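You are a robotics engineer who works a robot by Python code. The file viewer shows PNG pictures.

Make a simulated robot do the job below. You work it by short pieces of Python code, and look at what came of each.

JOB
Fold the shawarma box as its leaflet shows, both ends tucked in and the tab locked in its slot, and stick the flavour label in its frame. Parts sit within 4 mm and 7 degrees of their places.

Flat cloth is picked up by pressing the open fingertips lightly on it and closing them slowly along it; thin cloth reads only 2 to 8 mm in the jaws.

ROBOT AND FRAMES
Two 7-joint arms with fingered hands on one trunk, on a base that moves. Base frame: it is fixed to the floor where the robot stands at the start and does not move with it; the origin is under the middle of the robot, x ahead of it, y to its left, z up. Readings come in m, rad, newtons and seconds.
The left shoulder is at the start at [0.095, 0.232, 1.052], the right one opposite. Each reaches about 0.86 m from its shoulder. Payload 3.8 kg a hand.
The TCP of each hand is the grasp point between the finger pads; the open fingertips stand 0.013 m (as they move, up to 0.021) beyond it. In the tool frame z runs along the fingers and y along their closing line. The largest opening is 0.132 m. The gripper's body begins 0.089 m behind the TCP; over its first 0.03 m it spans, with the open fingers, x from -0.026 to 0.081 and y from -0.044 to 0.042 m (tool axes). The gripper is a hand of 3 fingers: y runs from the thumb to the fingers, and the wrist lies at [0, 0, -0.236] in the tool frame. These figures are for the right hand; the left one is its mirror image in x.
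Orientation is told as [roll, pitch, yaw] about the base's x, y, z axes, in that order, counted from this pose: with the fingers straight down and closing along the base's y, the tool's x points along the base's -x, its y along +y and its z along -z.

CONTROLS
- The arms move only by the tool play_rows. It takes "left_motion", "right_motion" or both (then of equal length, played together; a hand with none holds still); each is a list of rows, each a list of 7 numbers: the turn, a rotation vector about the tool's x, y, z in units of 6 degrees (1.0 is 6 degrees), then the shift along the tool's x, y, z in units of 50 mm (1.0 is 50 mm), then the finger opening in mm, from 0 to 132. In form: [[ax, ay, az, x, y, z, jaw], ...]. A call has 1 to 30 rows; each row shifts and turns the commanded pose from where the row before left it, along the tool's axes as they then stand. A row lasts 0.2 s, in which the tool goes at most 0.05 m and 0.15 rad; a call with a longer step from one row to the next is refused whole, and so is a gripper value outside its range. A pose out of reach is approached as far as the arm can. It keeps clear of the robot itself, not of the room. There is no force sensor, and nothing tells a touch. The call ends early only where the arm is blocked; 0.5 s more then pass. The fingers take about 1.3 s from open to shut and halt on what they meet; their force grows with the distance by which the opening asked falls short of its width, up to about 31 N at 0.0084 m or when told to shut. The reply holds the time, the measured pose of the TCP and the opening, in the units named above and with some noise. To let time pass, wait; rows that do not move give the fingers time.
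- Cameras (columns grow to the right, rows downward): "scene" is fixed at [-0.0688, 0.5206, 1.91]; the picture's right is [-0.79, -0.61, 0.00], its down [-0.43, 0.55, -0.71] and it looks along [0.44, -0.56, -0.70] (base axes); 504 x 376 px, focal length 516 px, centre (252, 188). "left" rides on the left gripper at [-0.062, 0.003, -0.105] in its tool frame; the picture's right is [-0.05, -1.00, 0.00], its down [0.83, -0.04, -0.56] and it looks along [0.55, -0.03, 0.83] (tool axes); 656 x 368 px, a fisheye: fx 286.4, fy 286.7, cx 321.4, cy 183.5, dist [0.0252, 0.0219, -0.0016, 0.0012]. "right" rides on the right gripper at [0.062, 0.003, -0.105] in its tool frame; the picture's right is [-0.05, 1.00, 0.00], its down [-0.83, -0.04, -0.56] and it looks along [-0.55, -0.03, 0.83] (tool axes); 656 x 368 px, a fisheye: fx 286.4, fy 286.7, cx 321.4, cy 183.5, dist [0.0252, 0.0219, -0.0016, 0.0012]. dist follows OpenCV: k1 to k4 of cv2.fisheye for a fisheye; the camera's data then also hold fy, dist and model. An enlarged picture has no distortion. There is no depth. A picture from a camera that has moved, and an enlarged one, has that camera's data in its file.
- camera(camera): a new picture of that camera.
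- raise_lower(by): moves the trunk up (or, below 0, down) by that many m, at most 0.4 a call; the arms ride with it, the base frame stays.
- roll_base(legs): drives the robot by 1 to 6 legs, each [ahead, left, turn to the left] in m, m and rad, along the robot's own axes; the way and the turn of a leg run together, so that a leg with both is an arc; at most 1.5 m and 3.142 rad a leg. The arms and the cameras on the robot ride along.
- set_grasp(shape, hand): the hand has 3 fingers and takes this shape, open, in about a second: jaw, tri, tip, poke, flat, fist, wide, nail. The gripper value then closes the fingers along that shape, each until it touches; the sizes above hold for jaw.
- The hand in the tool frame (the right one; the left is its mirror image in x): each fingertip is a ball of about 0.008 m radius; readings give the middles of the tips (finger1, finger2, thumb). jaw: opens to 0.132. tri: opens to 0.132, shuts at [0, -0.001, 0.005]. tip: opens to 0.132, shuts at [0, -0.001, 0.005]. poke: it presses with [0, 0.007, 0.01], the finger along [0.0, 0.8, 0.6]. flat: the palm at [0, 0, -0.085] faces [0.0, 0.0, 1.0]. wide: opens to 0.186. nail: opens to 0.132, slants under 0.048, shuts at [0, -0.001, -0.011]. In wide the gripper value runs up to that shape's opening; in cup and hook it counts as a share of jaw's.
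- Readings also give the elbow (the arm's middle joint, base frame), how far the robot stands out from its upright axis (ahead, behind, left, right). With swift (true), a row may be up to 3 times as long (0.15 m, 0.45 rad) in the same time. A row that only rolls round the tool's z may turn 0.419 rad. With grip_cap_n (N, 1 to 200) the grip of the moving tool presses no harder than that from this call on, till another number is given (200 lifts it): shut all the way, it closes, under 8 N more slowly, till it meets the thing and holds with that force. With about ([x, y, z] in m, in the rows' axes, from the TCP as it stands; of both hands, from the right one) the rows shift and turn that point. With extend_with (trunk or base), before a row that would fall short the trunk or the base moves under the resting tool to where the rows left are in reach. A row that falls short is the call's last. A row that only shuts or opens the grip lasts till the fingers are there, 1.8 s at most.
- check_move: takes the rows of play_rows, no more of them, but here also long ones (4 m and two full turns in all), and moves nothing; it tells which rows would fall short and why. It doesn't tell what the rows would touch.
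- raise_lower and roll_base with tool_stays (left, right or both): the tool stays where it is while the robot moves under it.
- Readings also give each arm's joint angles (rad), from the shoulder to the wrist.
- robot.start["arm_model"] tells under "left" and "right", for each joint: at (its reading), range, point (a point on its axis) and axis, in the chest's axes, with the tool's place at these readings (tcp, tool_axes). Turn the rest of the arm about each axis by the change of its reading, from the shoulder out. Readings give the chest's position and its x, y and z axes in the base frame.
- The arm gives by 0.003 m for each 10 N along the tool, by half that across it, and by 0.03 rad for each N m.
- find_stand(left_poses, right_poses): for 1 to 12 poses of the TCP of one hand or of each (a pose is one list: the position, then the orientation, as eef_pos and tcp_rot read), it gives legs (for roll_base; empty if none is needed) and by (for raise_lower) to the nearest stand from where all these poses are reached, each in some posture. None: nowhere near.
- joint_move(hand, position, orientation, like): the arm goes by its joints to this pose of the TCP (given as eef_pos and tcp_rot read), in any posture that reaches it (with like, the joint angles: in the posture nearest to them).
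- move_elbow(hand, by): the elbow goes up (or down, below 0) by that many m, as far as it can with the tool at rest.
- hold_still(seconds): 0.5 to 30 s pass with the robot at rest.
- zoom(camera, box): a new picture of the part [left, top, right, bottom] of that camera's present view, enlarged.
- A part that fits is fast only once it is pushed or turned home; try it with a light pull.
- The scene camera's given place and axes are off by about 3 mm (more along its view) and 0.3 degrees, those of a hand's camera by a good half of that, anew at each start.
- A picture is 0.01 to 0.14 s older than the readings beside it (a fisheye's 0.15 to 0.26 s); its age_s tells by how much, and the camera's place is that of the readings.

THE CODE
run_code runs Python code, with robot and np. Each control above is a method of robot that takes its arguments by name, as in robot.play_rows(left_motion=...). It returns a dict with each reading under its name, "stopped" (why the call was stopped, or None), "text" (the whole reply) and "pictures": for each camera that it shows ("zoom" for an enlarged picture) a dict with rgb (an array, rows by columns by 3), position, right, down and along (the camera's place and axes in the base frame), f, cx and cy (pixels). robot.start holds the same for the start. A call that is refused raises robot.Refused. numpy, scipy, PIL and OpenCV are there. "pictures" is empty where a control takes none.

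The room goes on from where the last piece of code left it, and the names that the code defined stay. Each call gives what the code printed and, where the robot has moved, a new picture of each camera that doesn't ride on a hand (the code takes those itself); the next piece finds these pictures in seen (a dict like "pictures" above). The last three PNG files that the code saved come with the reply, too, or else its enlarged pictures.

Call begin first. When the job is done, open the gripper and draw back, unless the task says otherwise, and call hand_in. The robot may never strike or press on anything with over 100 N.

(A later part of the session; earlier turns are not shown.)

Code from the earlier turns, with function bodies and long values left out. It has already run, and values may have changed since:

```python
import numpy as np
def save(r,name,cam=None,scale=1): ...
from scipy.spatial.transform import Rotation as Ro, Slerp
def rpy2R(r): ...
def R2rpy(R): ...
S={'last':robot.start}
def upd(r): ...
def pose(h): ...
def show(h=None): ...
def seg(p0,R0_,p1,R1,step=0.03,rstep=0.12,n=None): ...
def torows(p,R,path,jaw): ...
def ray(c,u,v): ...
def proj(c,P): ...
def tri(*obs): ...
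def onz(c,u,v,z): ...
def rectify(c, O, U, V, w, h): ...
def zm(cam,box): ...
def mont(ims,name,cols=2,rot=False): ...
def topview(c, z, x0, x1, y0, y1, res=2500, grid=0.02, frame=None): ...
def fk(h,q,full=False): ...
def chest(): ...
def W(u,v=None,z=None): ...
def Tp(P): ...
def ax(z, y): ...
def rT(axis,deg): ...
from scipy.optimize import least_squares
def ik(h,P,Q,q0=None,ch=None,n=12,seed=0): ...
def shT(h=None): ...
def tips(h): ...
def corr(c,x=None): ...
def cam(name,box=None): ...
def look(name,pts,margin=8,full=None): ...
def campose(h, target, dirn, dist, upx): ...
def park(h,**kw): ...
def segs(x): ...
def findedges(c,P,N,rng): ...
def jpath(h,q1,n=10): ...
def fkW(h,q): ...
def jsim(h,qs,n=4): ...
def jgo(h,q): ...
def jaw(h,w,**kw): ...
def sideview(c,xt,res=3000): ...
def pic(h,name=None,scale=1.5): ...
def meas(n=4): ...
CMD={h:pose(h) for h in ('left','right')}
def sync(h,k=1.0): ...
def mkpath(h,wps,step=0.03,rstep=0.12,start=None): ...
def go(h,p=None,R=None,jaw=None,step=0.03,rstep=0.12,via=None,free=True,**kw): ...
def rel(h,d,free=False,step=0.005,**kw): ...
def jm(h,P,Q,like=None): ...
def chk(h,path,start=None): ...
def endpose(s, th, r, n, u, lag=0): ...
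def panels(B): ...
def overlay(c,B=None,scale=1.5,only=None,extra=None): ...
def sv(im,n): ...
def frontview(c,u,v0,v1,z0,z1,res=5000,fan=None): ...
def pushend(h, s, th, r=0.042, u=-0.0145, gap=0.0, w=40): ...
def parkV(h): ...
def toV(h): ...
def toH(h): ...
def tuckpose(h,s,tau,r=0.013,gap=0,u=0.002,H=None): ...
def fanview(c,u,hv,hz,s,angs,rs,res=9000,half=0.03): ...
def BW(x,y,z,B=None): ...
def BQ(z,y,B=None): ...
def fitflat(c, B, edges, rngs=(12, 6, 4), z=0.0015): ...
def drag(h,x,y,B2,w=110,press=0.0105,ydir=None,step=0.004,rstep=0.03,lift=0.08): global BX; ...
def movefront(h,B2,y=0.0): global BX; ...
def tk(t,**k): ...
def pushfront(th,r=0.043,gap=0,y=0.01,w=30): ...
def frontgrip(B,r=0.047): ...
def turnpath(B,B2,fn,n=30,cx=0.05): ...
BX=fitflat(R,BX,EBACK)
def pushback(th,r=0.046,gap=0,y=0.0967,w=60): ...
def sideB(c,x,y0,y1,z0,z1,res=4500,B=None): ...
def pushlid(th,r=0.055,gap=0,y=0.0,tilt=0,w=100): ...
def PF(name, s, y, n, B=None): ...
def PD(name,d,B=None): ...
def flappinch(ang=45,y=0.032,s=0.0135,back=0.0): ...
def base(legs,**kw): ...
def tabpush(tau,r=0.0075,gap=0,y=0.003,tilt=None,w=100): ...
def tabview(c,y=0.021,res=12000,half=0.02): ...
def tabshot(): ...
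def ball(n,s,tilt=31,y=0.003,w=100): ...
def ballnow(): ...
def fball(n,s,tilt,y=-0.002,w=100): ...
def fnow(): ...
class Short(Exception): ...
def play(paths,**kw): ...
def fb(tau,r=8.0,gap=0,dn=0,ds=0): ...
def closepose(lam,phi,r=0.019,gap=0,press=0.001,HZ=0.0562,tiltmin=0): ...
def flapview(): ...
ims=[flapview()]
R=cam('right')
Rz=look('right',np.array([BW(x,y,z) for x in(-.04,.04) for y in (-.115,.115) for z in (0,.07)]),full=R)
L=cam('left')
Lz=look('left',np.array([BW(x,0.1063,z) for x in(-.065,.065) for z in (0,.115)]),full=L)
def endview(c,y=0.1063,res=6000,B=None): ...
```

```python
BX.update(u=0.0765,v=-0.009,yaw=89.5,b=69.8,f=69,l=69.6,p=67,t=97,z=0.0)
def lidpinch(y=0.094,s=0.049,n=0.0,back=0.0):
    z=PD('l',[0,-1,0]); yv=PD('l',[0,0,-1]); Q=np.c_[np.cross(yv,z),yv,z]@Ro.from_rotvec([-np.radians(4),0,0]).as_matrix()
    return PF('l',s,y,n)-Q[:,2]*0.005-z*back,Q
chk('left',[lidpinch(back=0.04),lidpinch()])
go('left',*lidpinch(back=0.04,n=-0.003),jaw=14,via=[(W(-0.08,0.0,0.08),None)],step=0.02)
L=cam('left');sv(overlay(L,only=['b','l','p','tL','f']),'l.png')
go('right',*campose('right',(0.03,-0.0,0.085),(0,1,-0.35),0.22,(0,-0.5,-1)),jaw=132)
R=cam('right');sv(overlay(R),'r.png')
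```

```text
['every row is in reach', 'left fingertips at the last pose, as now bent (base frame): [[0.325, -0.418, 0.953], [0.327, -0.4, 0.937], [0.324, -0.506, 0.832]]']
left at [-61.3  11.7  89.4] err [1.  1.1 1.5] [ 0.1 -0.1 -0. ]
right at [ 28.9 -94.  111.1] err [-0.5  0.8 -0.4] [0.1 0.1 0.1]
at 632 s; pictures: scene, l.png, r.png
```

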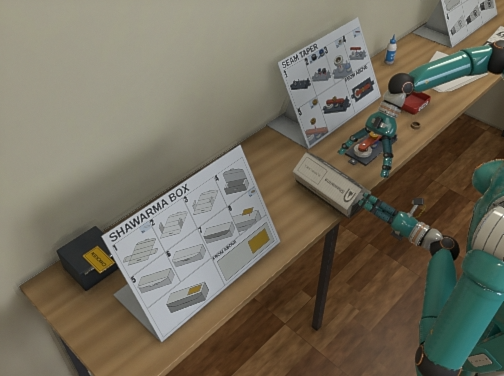

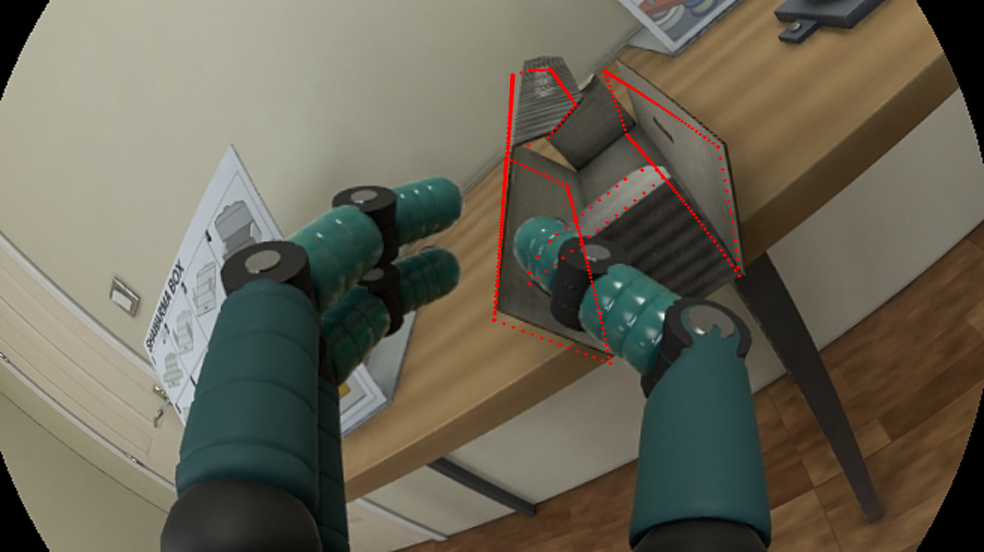

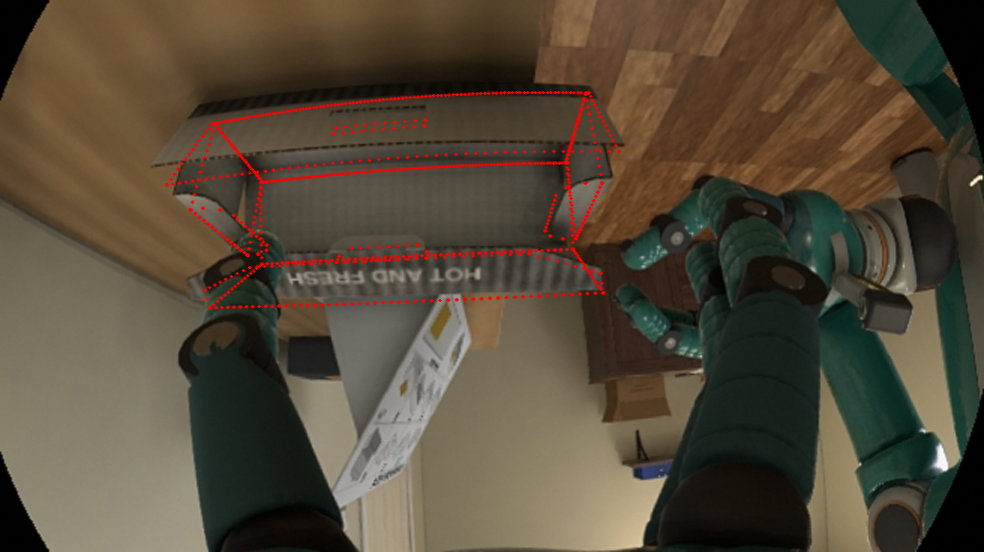

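```python
def fitpts(obs,keys,B=None):
    B=dict(B or BX); sc={'u':.001,'v':.001,'z':.001}
    def mk(x): return dict(B,**{k:B.get(k,0)+x[i]*sc.get(k,1) for i,k in enumerate(keys)})
    def f(x):
        b=mk(x); return np.concatenate([proj(c,PF(n,s/1000,y/1000,0,b))[0]-np.array(px)/k for c,k,n,s,y,px in obs])
    o=least_squares(f,np.zeros(len(keys)),loss='soft_l1'); b=mk(o.x)
    print({k:round(float(b[k]),4) for k in keys},np.round(o.fun,1)); return b
# panel y axis: for 'f' it is reversed
obs=[(R,1.5,'f',56.6,106.3,(151,166)),(R,1.5,'f',56.6,-106.3,(622,147)),(R,1.5,'f',0,106.3,(199,104)),(R,1.5,'f',0,-106.3,(590,85)),
     (L,1.5,'f',56.6,-106.3,(726,143)),(L,1.5,'f',0,-106.3,(743,273)),(L,1.5,'l',0,106.3,(498,310)),(L,1.5,'f',56.6,106.3,(617,60)),(L,1.5,'p',0,106.3,(513,147)),(R,1.5,'p',0,106.3,(603,288))]
BX=fitpts(obs,['u','v','yaw','z','f','l'])
sv(overlay(L,only=['b','l','p','tL','f']),'l.png');sv(overlay(R),'r.png')
```

```text
{'u': 0.0778, 'v': -0.0178, 'yaw': 86.0484, 'z': -0.0005, 'f': 68.8034, 'l': 69.6531} [ 0.2  0.5  0.5 -0.3  0.6  1.5 -0.3  2.4 -0.2  1.   1.  -0.   0.8 -0.4  1.1 -1.   0.6  0.  -1.6  1.2]
at 632 s; pictures: l.png, r.png
```

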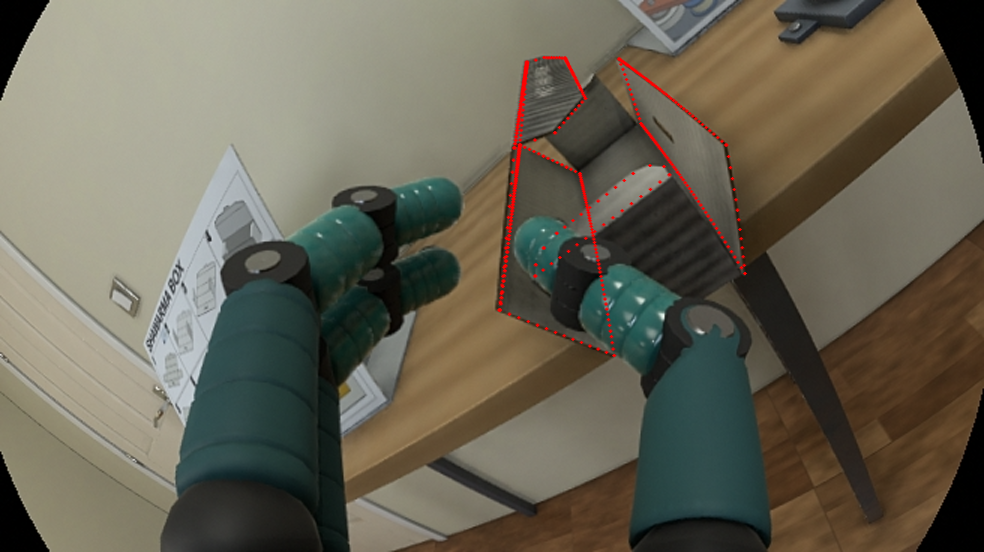

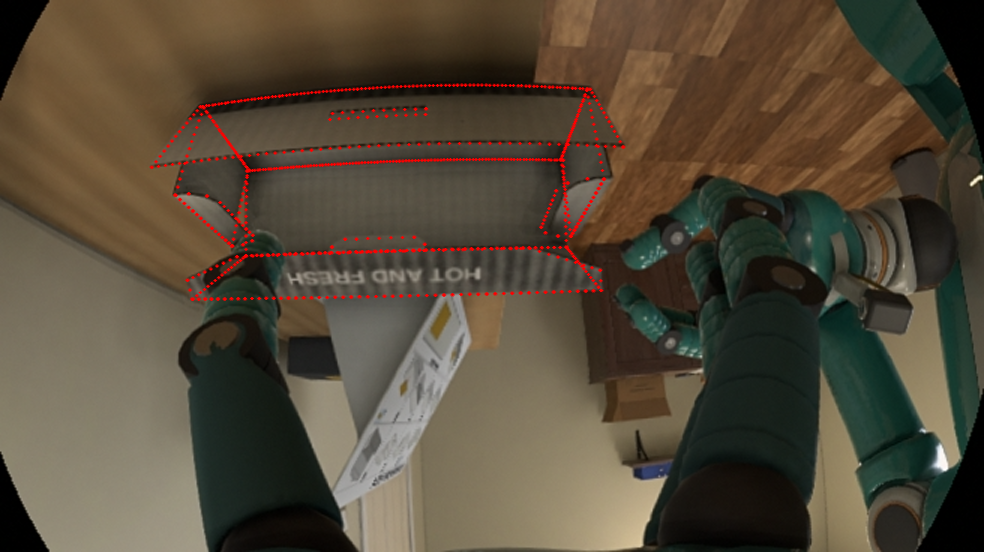

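```python
go('left',*lidpinch(back=0.025,n=-0.003),step=0.01)
go('left',*lidpinch(n=-0.003),step=0.006)
R1=look('right',np.array([PF('l',s,y,n) for s in (0.02,0.08) for y in (0.06,0.15) for n in (-0.02,0.05)]))
jaw('left',6,grip_cap_n=18); go('left',*lidpinch(n=-0.0005),step=0.003)
jaw('left',0); print(np.round(tips('left')*1000,1).tolist())
R=cam('right');L=cam('left')
sv(R1['rgb'],'a.png');sv(overlay(L,only=['b','l','p','tL','f']),'l.png');sv(overlay(R),'r.png')
```

```text
left at [-44.5   9.4  88.9] err [0.1 0.4 1.6] [-0.2 -0.3  0.1]
left at [-17.8   7.2  88.5] err [ 1.9 -0.1  1.2] [-0.1 -0.2  0.2]
left at [-21.5   5.5  84.5] err [-1.7 -0.2 -0.9] [ 0.1  0.1 -0.1]
[[-16.8, 1.4, 97.5], [-15.5, 19.2, 82.0], [-17.3, 1.2, 79.9]]
at 637 s; pictures: scene, a.png, l.png, r.png
```

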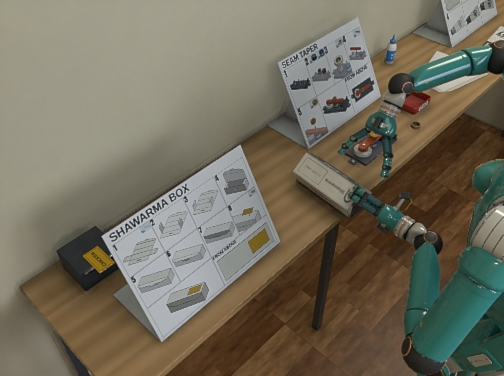

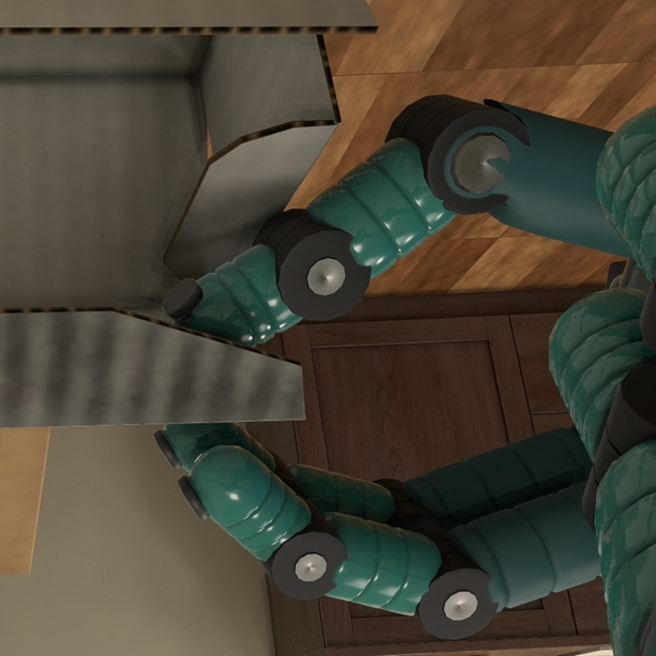

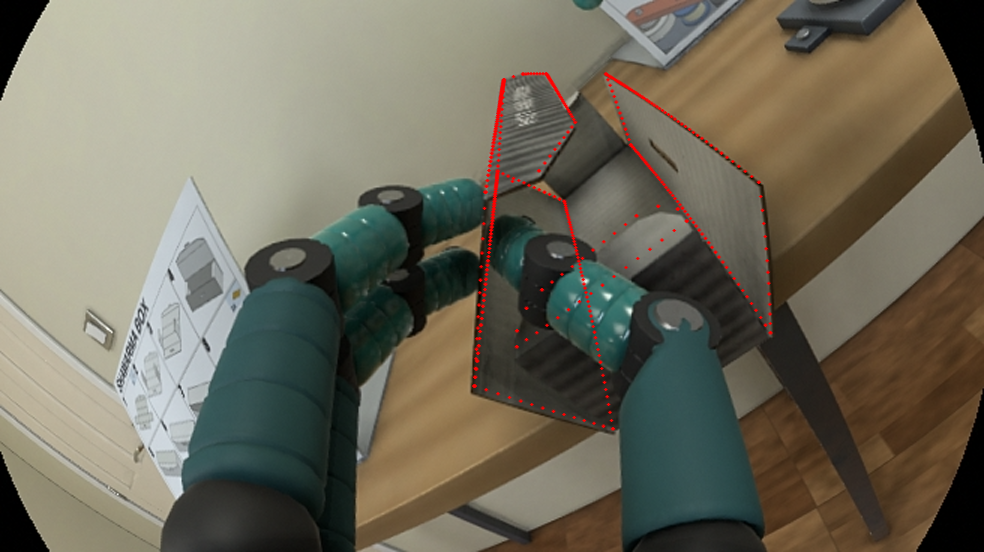

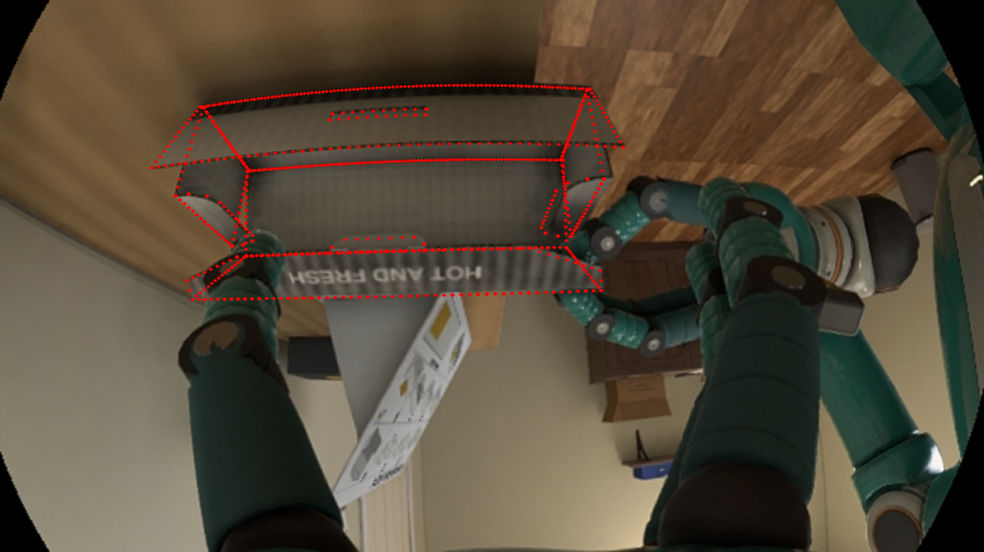

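```python
def flappush(phi,r=0.020,gap=0,y=0.058,w=100):
    B=dict(BX,p=phi); c=PF('p',r,y,-(0.0088+gap),B); a=np.radians(15+(phi-67)*0.5)
    Q=BQ([np.sin(a),0,-np.cos(a)],[-np.cos(a),0,-np.sin(a)])
    return c-Q@np.array([0,w/2000+0.0085,0.005]),Q
P,Q=flappush(67,gap=0.012)
chk('right',[(P+[0,0,0.03],Q),(P,Q),flappush(100),flappush(135)])
go('right',P,Q,jaw=100,via=[(W(0.07,-0.12,0.20),ax([0,0.4,-1],[-1,-1,0])),(W(0.06,-0.02,0.19),Q),(P+[0,0,0.02],Q)],step=0.02)
lidpts=np.array([PF('l',s,y,n) for s in (0.05,0.085) for y in (0.06,0.1063) for n in (-0.005,0.035)])
def lidview():
    c=look('left',lidpts);O=PF('l',0.095,0.1063,-0.01); return rectify(c,O,PD('l',[0,0,0.045]),PD('l',[-0.045,0,0]),450,450)
ims=[lidview()]
play({'right':[flappush(67,gap=0.005)]+[flappush(p) for p in np.arange(68,101,4)]},free=False); ims.append(lidview())
play({'right':[flappush(p) for p in np.arange(104,129,4)]},free=False); ims.append(lidview())
mont(ims,'a.png',cols=3);pic('left')
```

```text
['every row is in reach', 'right fingertips at the last pose, as now bent (base frame): [[0.369, -0.502, 0.868], [0.345, -0.498, 0.868], [0.374, -0.405, 0.981]]']
right at [ 23.   15.1 127.8] err [ 1.1  0.4 -0.9] [0.1 0.2 0. ]
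right at [ 21.9  15.2 121.7] err [-0.1 -1.   0.6] [-0.2  0.1  0.1]
right at [ 22.6  14.4 125.3] err [ 0.7 -0.1  0.6] [-0.5 -0.2 -0. ]
at 645 s; pictures: scene, a.png, l.png
```

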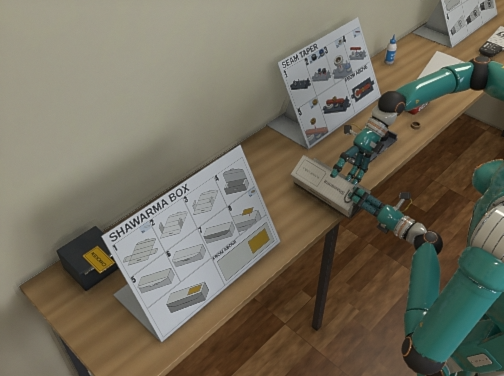

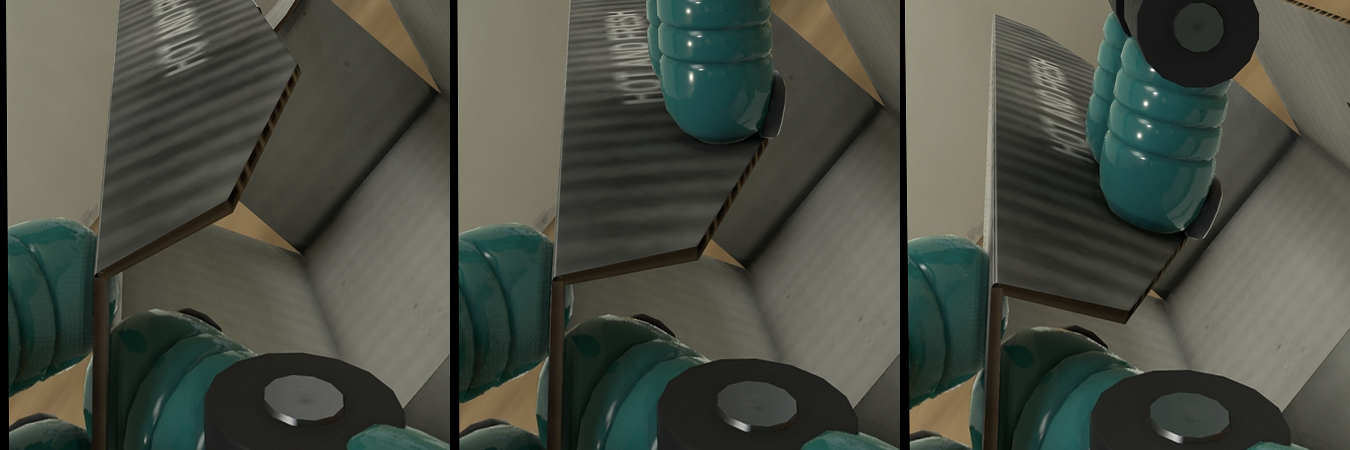

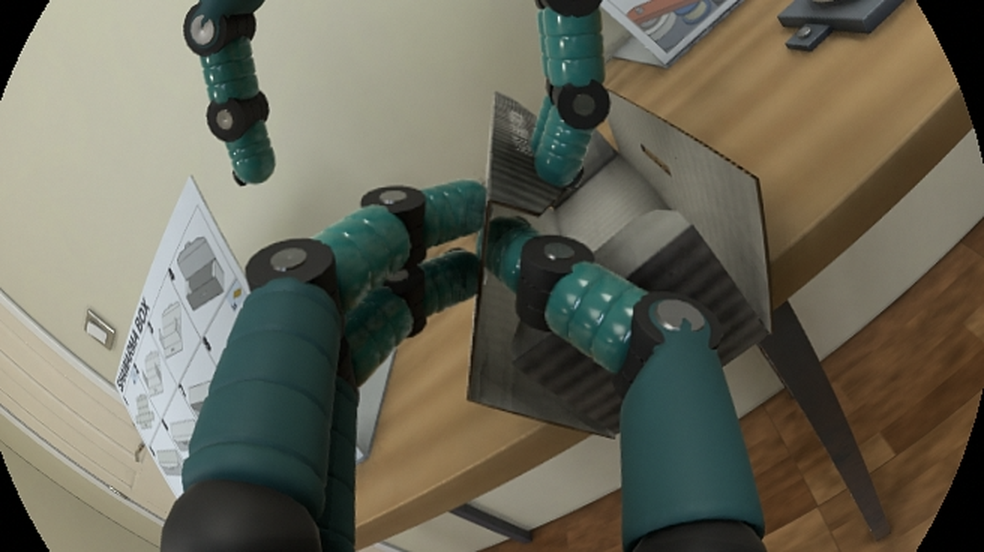

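```python
def flappush2(phi,**k):
    P,Q=flappush(phi,**k); return P,Q
play({'right':[flappush(p) for p in (132,136,140,144,144)]},free=False); ims=[lidview()]
pic('left')
upd(robot.hold_still(seconds=12)); ims.append(lidview())
play({'right':[flappush(p) for p in np.arange(138,90,-6)]+[flappush(88,gap=0.004),flappush(85,gap=0.012)]},free=False); ims.append(lidview())
mont(ims,'a.png',cols=3)
```

```text
right at [ 23.1  12.5 127.4] err [ 1.2 -1.  -0.1] [-0.3  0.1 -0.2]
right at [ 23.   10.2 127.5] err [ 1.4  0.9 -0.7] [ 0.4  0.  -0.1]
at 661 s; pictures: scene, l.png, a.png
```

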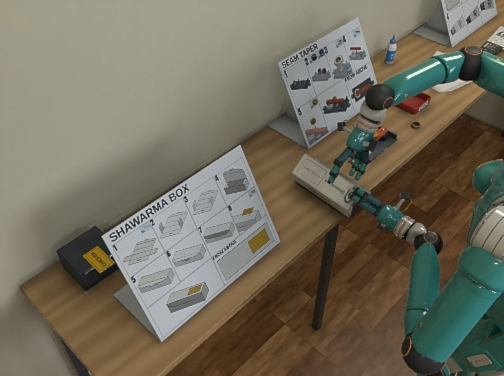

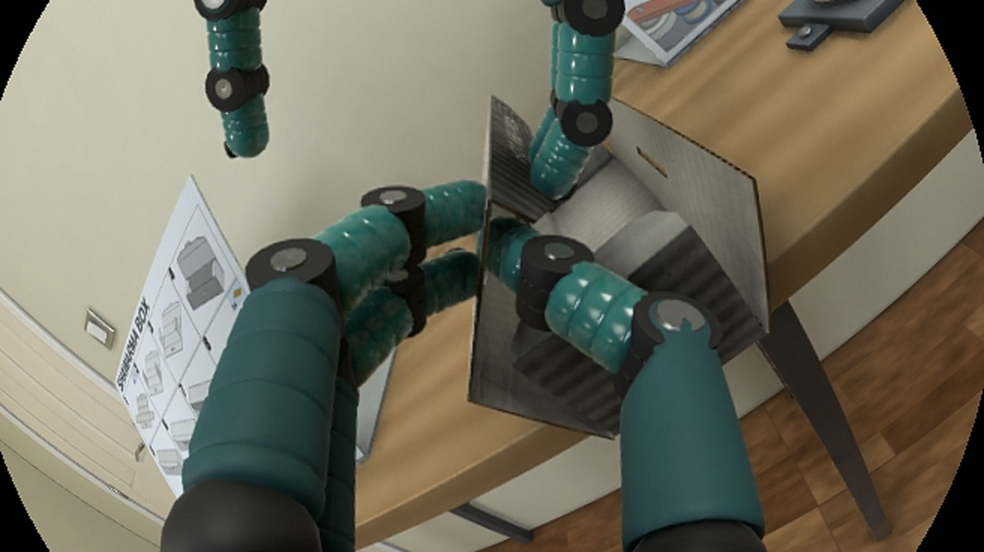

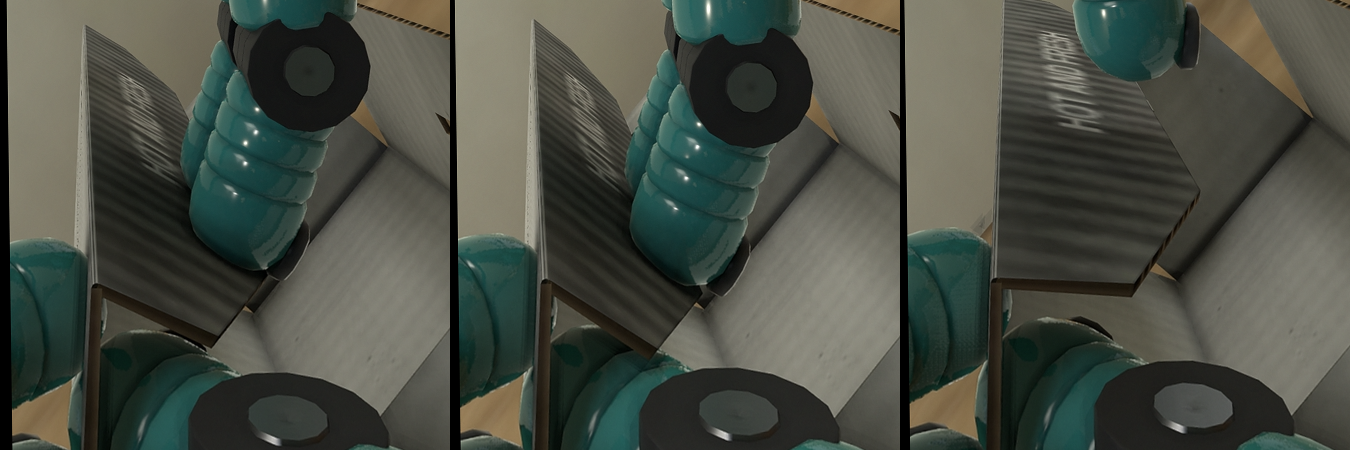

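```python
BX['p']=97
rel('right',[0,-0.03,0.05],free=True,step=0.02)
jaw('left',12); go('left',*lidpinch(n=-0.002),step=0.003)
go('left',*lidpinch(back=0.045,n=-0.003),step=0.01)
go('right',*campose('right',(0.075,-0.02,0.06),(0,1,-0.4),0.24,(0,-0.5,-1)),jaw=132,via=[(W(0.07,-0.12,0.20),ax([0,0.4,-1],[-1,-1,0]))])
go('left',W(-0.09,-0.012,0.04),BQ([0,-1,0],[1,0,0]),jaw=112)
upd(robot.hold_still(seconds=0.5))
L=cam('left');Lz=look('left',np.array([BW(x,0.1063,z) for x in(-.065,.065) for z in (0,.115)]),full=L);R=cam('right')
sv(endview(Lz),'a.png');sv(overlay(Lz),'l.png');sv(overlay(R),'r.png')
```

```text
right at [ 20.5 -20.2 180. ] err [-1.1  0.6  1.8] [ 0.4  0.  -0.1]
left at [-19.7   6.4  86.4] err [ 0.  -0.2 -0.2] [ 0.   0.1 -0.1]
left at [-63.4  11.5  87. ] err [ 1.1  1.1 -0.3] [ 0.   0.1 -0.1]
right at [  74.3 -131.4   98.2] err [-0.   0.7  0.2] [-0.1 -0.2 -0.5]
left at [-90.8 -12.8  40. ] err [-0.8 -0.8  0. ] [ 0.1  0.1 -0.4]
at 671 s; pictures: scene, a.png, l.png, r.png
```

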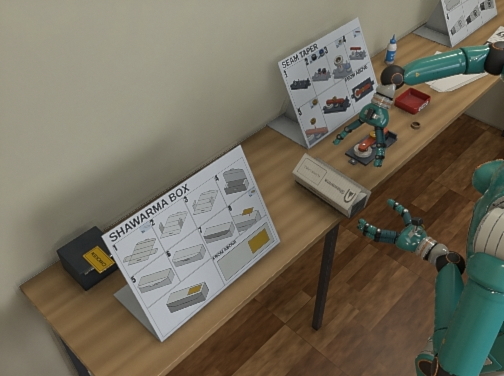

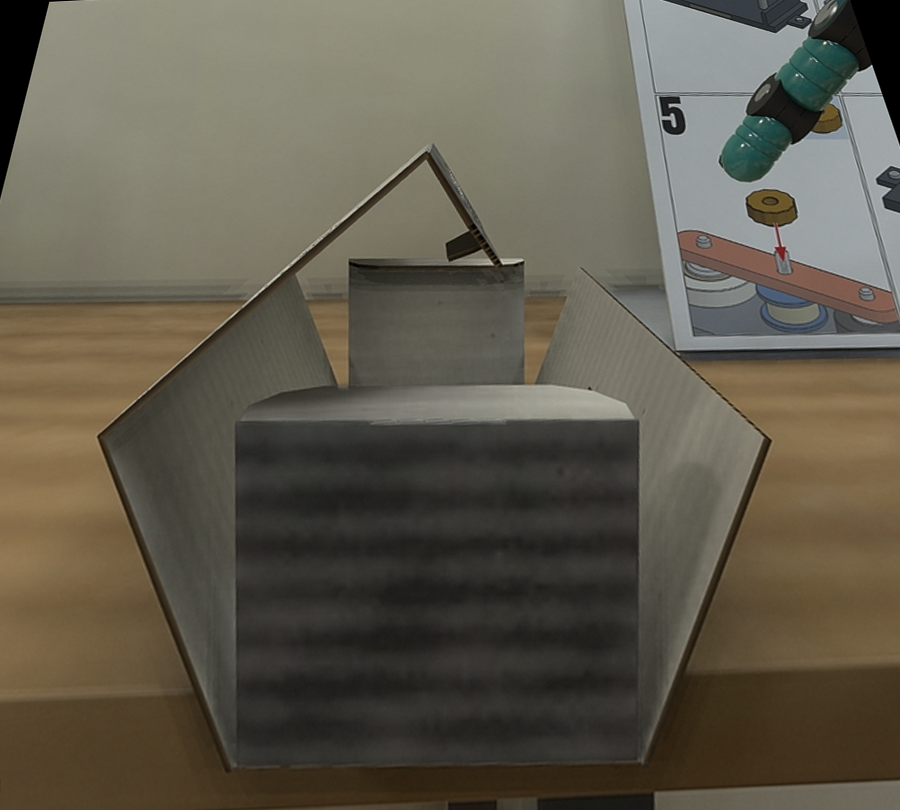

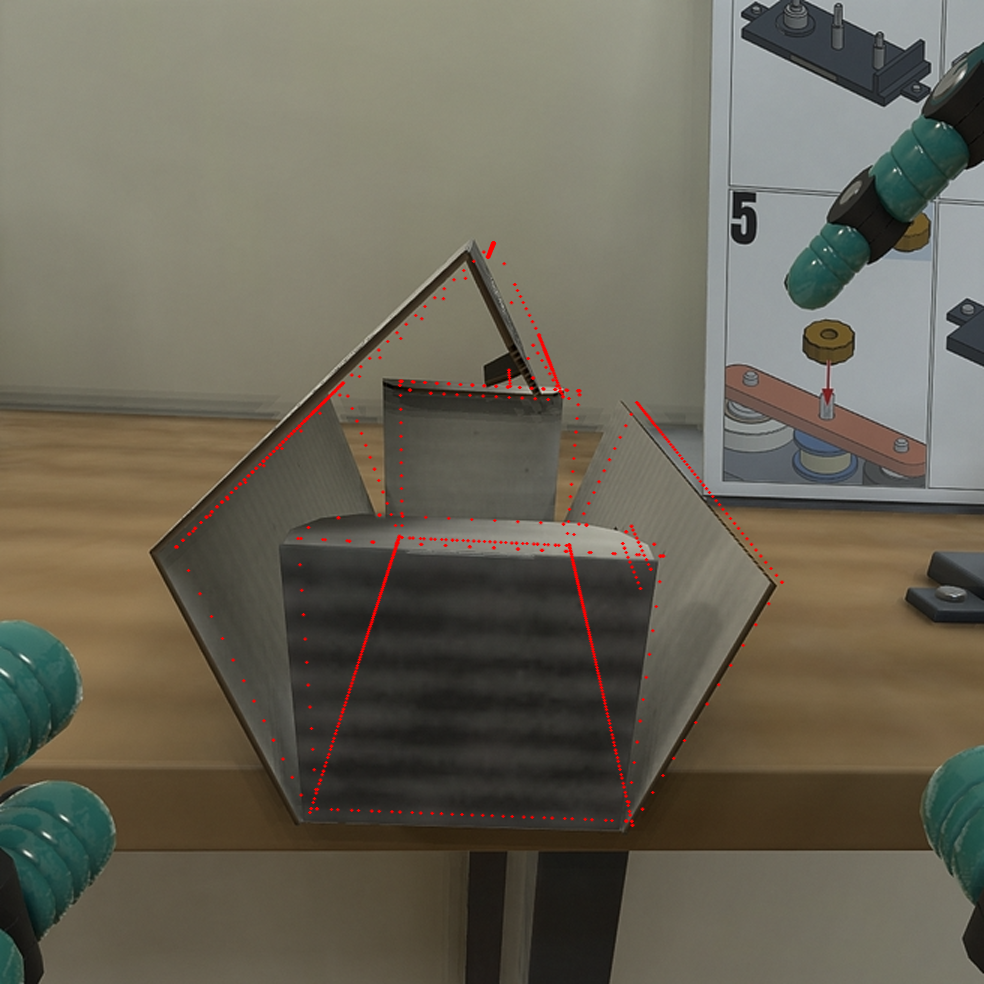

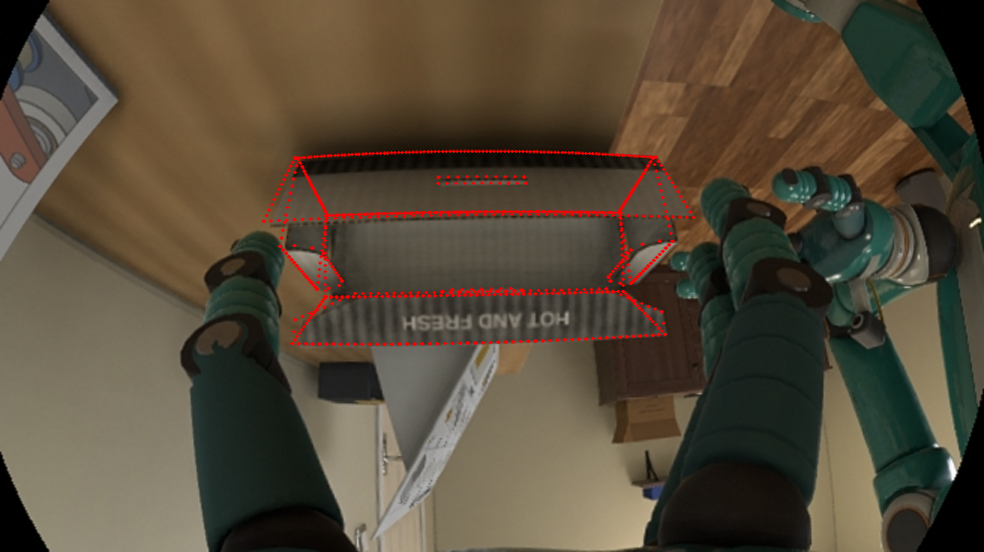

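```python
BX.update(p=99,t=95)
Rz=look('right',np.array([BW(x,y,z) for x in(-.055,.0) for y in (-.115,.115) for z in (0,.1)]),full=R)
obs=[(Lz,1.5,'b',0,106.3,(299,824)),(Lz,1.5,'f',0,-106.3,(625,829)),(Lz,1.5,'l',0,106.3,(153,552)),(Lz,1.5,'p',0,106.3,(468,255)),(Lz,1.5,'f',56.6,-106.3,(774,585)),(Lz,1.5,'f',56.6,106.3,(622,402)),(Lz,1.5,'p',0,-106.3,(473,241)),
 (R,1.5,'f',56.6,106.3,(265,221)),(R,1.5,'f',56.6,-106.3,(694,215)),(R,1.5,'f',0,106.3,(297,157)),(R,1.5,'f',0,-106.3,(658,157))]
BX=fitpts(obs,['u','v','yaw','z','f','l','b'])
sv(sideB(Rz,-0.0328,-0.13,0.13,-0.015,0.11),'a.png')
```

```text
{'u': 0.0759, 'v': -0.0142, 'yaw': 87.0299, 'z': -0.0007, 'f': 68.5433, 'l': 69.9382, 'b': 68.9099} [-0.  -3.  -0.2  0.1  2.2  1.  -0.6  0.4  0.5  0.   0.5  0.3  0.3 -0.1  3.   2.7 -0.3  1.9  1.9  3.6 -0.9  0.9]
at 671 s; pictures: a.png
```

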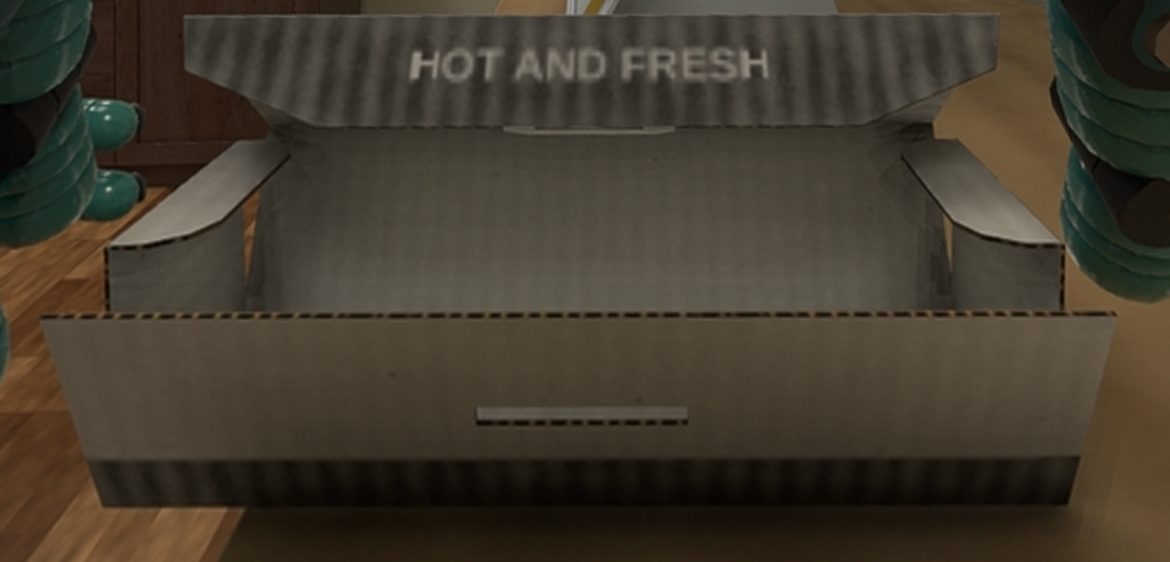

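```python
WH=31.5; YH=-0.048
def hookpose(Fx,Fz,tilt,y=None):
    a=np.radians(tilt); Q=BQ([np.sin(a),0,-np.cos(a)],[-np.cos(a),0,-np.sin(a)])
    return BW(Fx/1000,YH if y is None else y,Fz/1000)-Q@np.array([0,WH/2000+0.008,0.005]),Q
P,Q=hookpose(-45,85,58)
chk('right',[(P+[0,0,0.04],Q),(P,Q),hookpose(-7,65,45),hookpose(-40,70,25),hookpose(-43,22,64),hookpose(-55,22,66)])
```

```text
['every row is in reach', 'right fingertips at the last pose, as now bent (base frame): [[0.462, -0.574, 0.777], [0.439, -0.57, 0.777], [0.46, -0.513, 0.913]]']
at 671 s; pictures: scene
```

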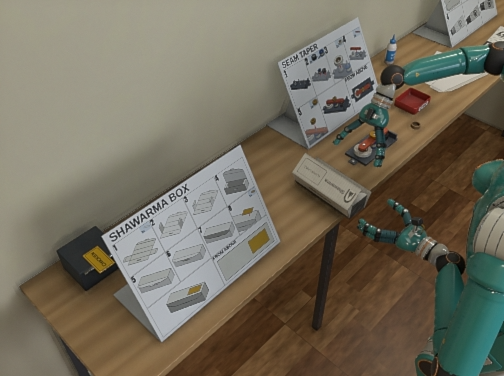

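```python
rel('right',[0,0,0.04],free=True,step=0.02); jaw('right',WH)
go('right',P,Q,via=[(P+[0,-0.03,0.03],Q)],step=0.02)
upd(robot.hold_still(seconds=0.5))
print(S['last']['right_fingertips'],S['last']['right_gripper_width']); shT('right')
def Bp(P):
    d=Tp(P)-[BX['u'],BX['v'],0]; a=np.radians(BX['yaw']); return np.round(np.array([d[0]*np.cos(a)+d[1]*np.sin(a),-d[0]*np.sin(a)+d[1]*np.cos(a),d[2]])*1000,1)
def tipsB(h): return [Bp(W(t)).tolist() for t in tips(h)]
print(tipsB('right'))
R=cam('right'); L=cam('left')
sv(sideview(R,0.022,res=5000),'a.png'); sv(overlay(R,only=['p','t','f']),'r.png'); sv(overlay(L,only=['p','l']),'l.png')
```

```text
right at [  75.1 -132.4  137.3] err [ 0.8 -0.5 -0.8] [-0.1 -0.2 -0.2]
right at [121.8 -52.8 107.4] err [-0.1  0.4 -0.4] [0.2 0.6 0.3]
[[0.012, 0.0245, 0.0051], [-0.0126, 0.0238, 0.0045], [0.0, -0.0256, 0.0042]] 0.0309
right T [121.6 -53.  107.4] z [ 0.035  0.849 -0.528] y [-0.033 -0.527 -0.849] w 0.0309 elb [-0.12 -0.44  0.24] q [ 1.34  0.66 -0.95  1.24 -1.13  0.91 -1.04]
[[-45.0, -59.5, 83.8], [-45.2, -34.9, 84.9], [-19.4, -47.9, 126.9]]
at 679 s; pictures: scene, a.png, r.png, l.png
```

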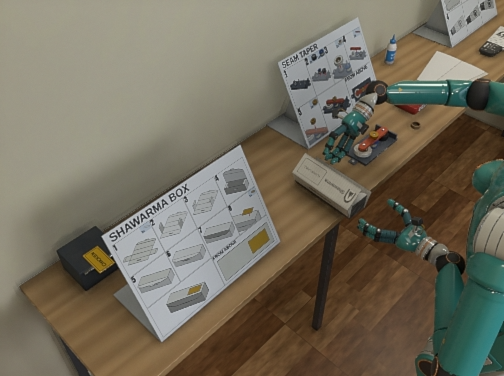

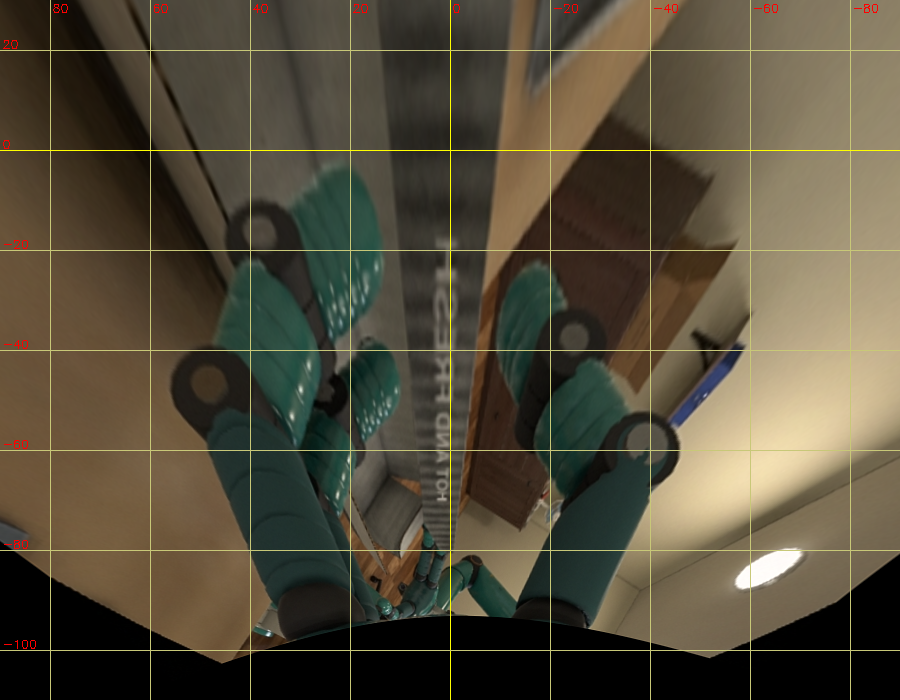

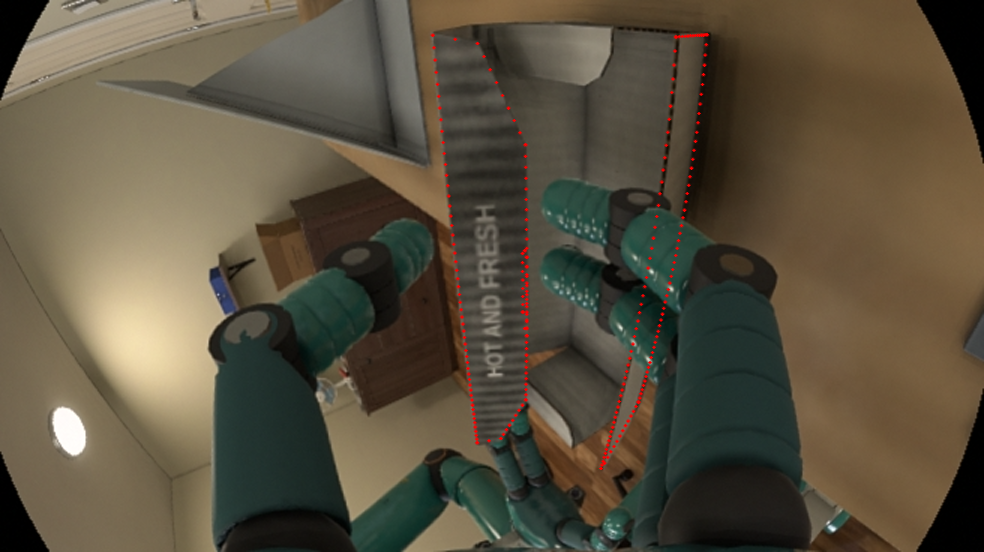

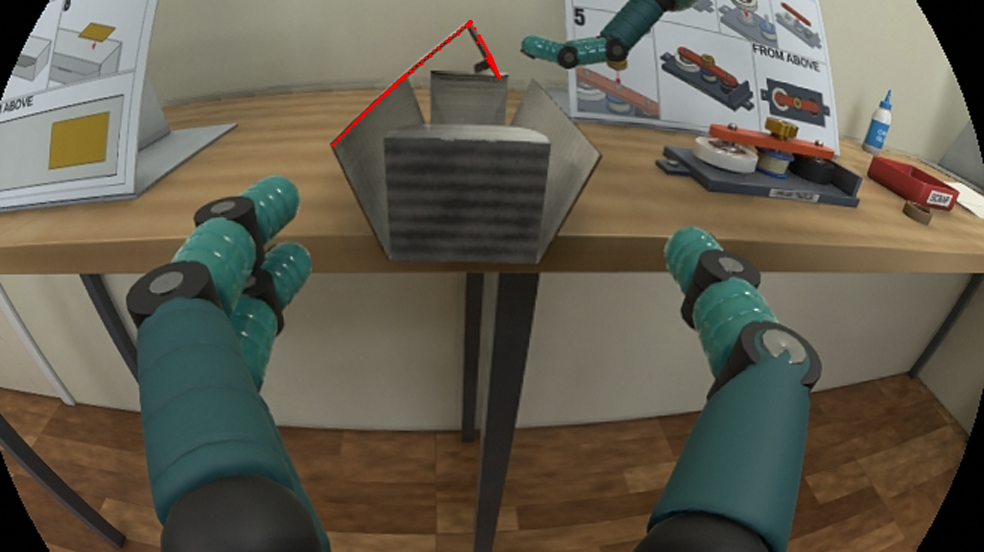

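```python
import inspect
print(BX)
print(tipsB('left')); print(tipsB('right'))
```

```text
{'u': np.float64(0.07586044632314443), 'v': np.float64(-0.014175689406956885), 'yaw': np.float64(87.02990432049756), 'z': np.float64(-0.0007146262037524152), 'eL': 91, 'eR': 89, 'tL': 90, 'tR': 93, 'f': np.float64(68.5432554517824), 'b': np.float64(68.90986925516479), 'l': np.float64(69.93822076948297), 'p': 99, 't': 95}
[[55.7, 159.7, 51.5], [55.9, 158.4, 27.9], [-73.4, 163.5, 39.1]]
[[-45.0, -59.5, 83.8], [-45.2, -34.9, 84.9], [-19.4, -47.9, 126.9]]
at 679 s; pictures: none, as the robot has not moved
```

```python
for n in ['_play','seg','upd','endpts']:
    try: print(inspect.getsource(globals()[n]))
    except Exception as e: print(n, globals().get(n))
cl=pic('left','l.png'); cr=pic('right','r.png')
pts=np.array([BW(x,y,z) for x in (-0.08,0.08) for y in (-0.13,0.13) for z in (0,0.14)])
cs=look('scene',pts); sv(cs['rgb'],'s.png')
```

```text
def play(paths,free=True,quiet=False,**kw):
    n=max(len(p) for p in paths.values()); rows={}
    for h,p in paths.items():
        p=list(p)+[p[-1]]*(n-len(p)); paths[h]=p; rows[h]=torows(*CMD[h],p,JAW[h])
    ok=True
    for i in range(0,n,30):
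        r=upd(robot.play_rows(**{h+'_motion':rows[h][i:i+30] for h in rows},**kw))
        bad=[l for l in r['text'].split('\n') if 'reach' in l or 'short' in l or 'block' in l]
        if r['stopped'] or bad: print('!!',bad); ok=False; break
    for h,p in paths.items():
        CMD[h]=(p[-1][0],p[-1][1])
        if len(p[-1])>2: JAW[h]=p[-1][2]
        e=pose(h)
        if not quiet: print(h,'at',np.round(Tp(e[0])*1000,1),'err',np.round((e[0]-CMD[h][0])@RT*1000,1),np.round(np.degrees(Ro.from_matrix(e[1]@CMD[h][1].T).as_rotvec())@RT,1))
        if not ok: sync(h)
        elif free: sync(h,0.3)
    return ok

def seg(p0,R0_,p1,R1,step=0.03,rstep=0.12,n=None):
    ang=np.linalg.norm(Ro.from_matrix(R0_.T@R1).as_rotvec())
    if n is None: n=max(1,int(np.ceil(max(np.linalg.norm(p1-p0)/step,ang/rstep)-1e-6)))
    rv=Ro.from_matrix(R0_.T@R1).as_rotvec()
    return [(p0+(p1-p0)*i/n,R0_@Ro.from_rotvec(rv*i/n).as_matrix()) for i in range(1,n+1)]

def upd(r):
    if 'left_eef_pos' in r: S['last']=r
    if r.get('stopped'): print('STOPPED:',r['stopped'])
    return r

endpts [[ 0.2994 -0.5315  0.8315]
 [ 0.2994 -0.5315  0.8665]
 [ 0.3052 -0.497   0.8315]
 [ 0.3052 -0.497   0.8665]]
at 679 s; pictures: l.png, r.png, s.png
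```

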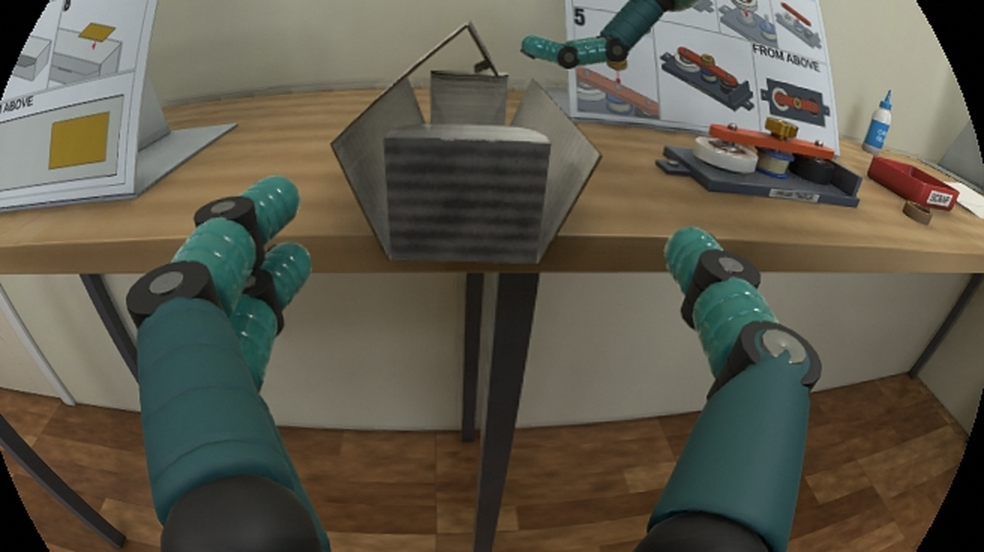

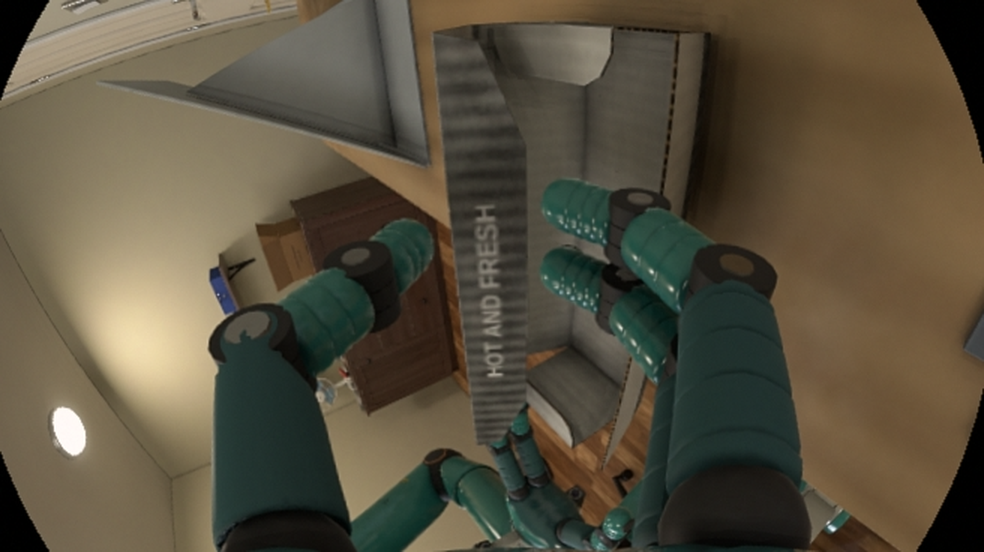

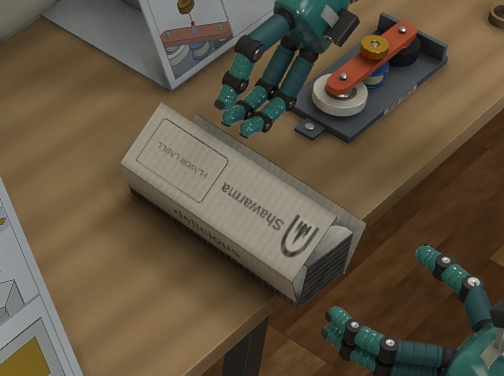

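```python
def lview():
    c=look('left',np.array([BW(x,y,z) for x in (-0.075,0.06) for y in (0.106,) for z in (0.0,0.12)]+[BW(-0.05,-0.05,0.14)])); return c
ims=[]
for a in [(-30,72,58),(-22,67,58)]:
    go('right',*hookpose(*a),step=0.005,rstep=0.05,free=True)
    print(tipsB('right'))
    c=lview(); ims.append(c['rgb']); ims.append(cam('right')['rgb'])
mont(ims,'m.png')
```

```text
right at [123.5 -37.9  93.5] err [ 0.8  0.3 -1.3] [-0.  -0.2  0.3]
[[-29.9, -61.0, 70.1], [-30.1, -36.4, 70.9], [-4.1, -48.6, 113.0]]
right at [123.1 -29.8  90.4] err [0.  0.5 0.6] [-0.  -0.2  0.3]
[[-21.8, -60.2, 67.0], [-22.1, -35.5, 67.8], [3.9, -47.8, 109.9]]
at 680 s; pictures: scene, m.png
```

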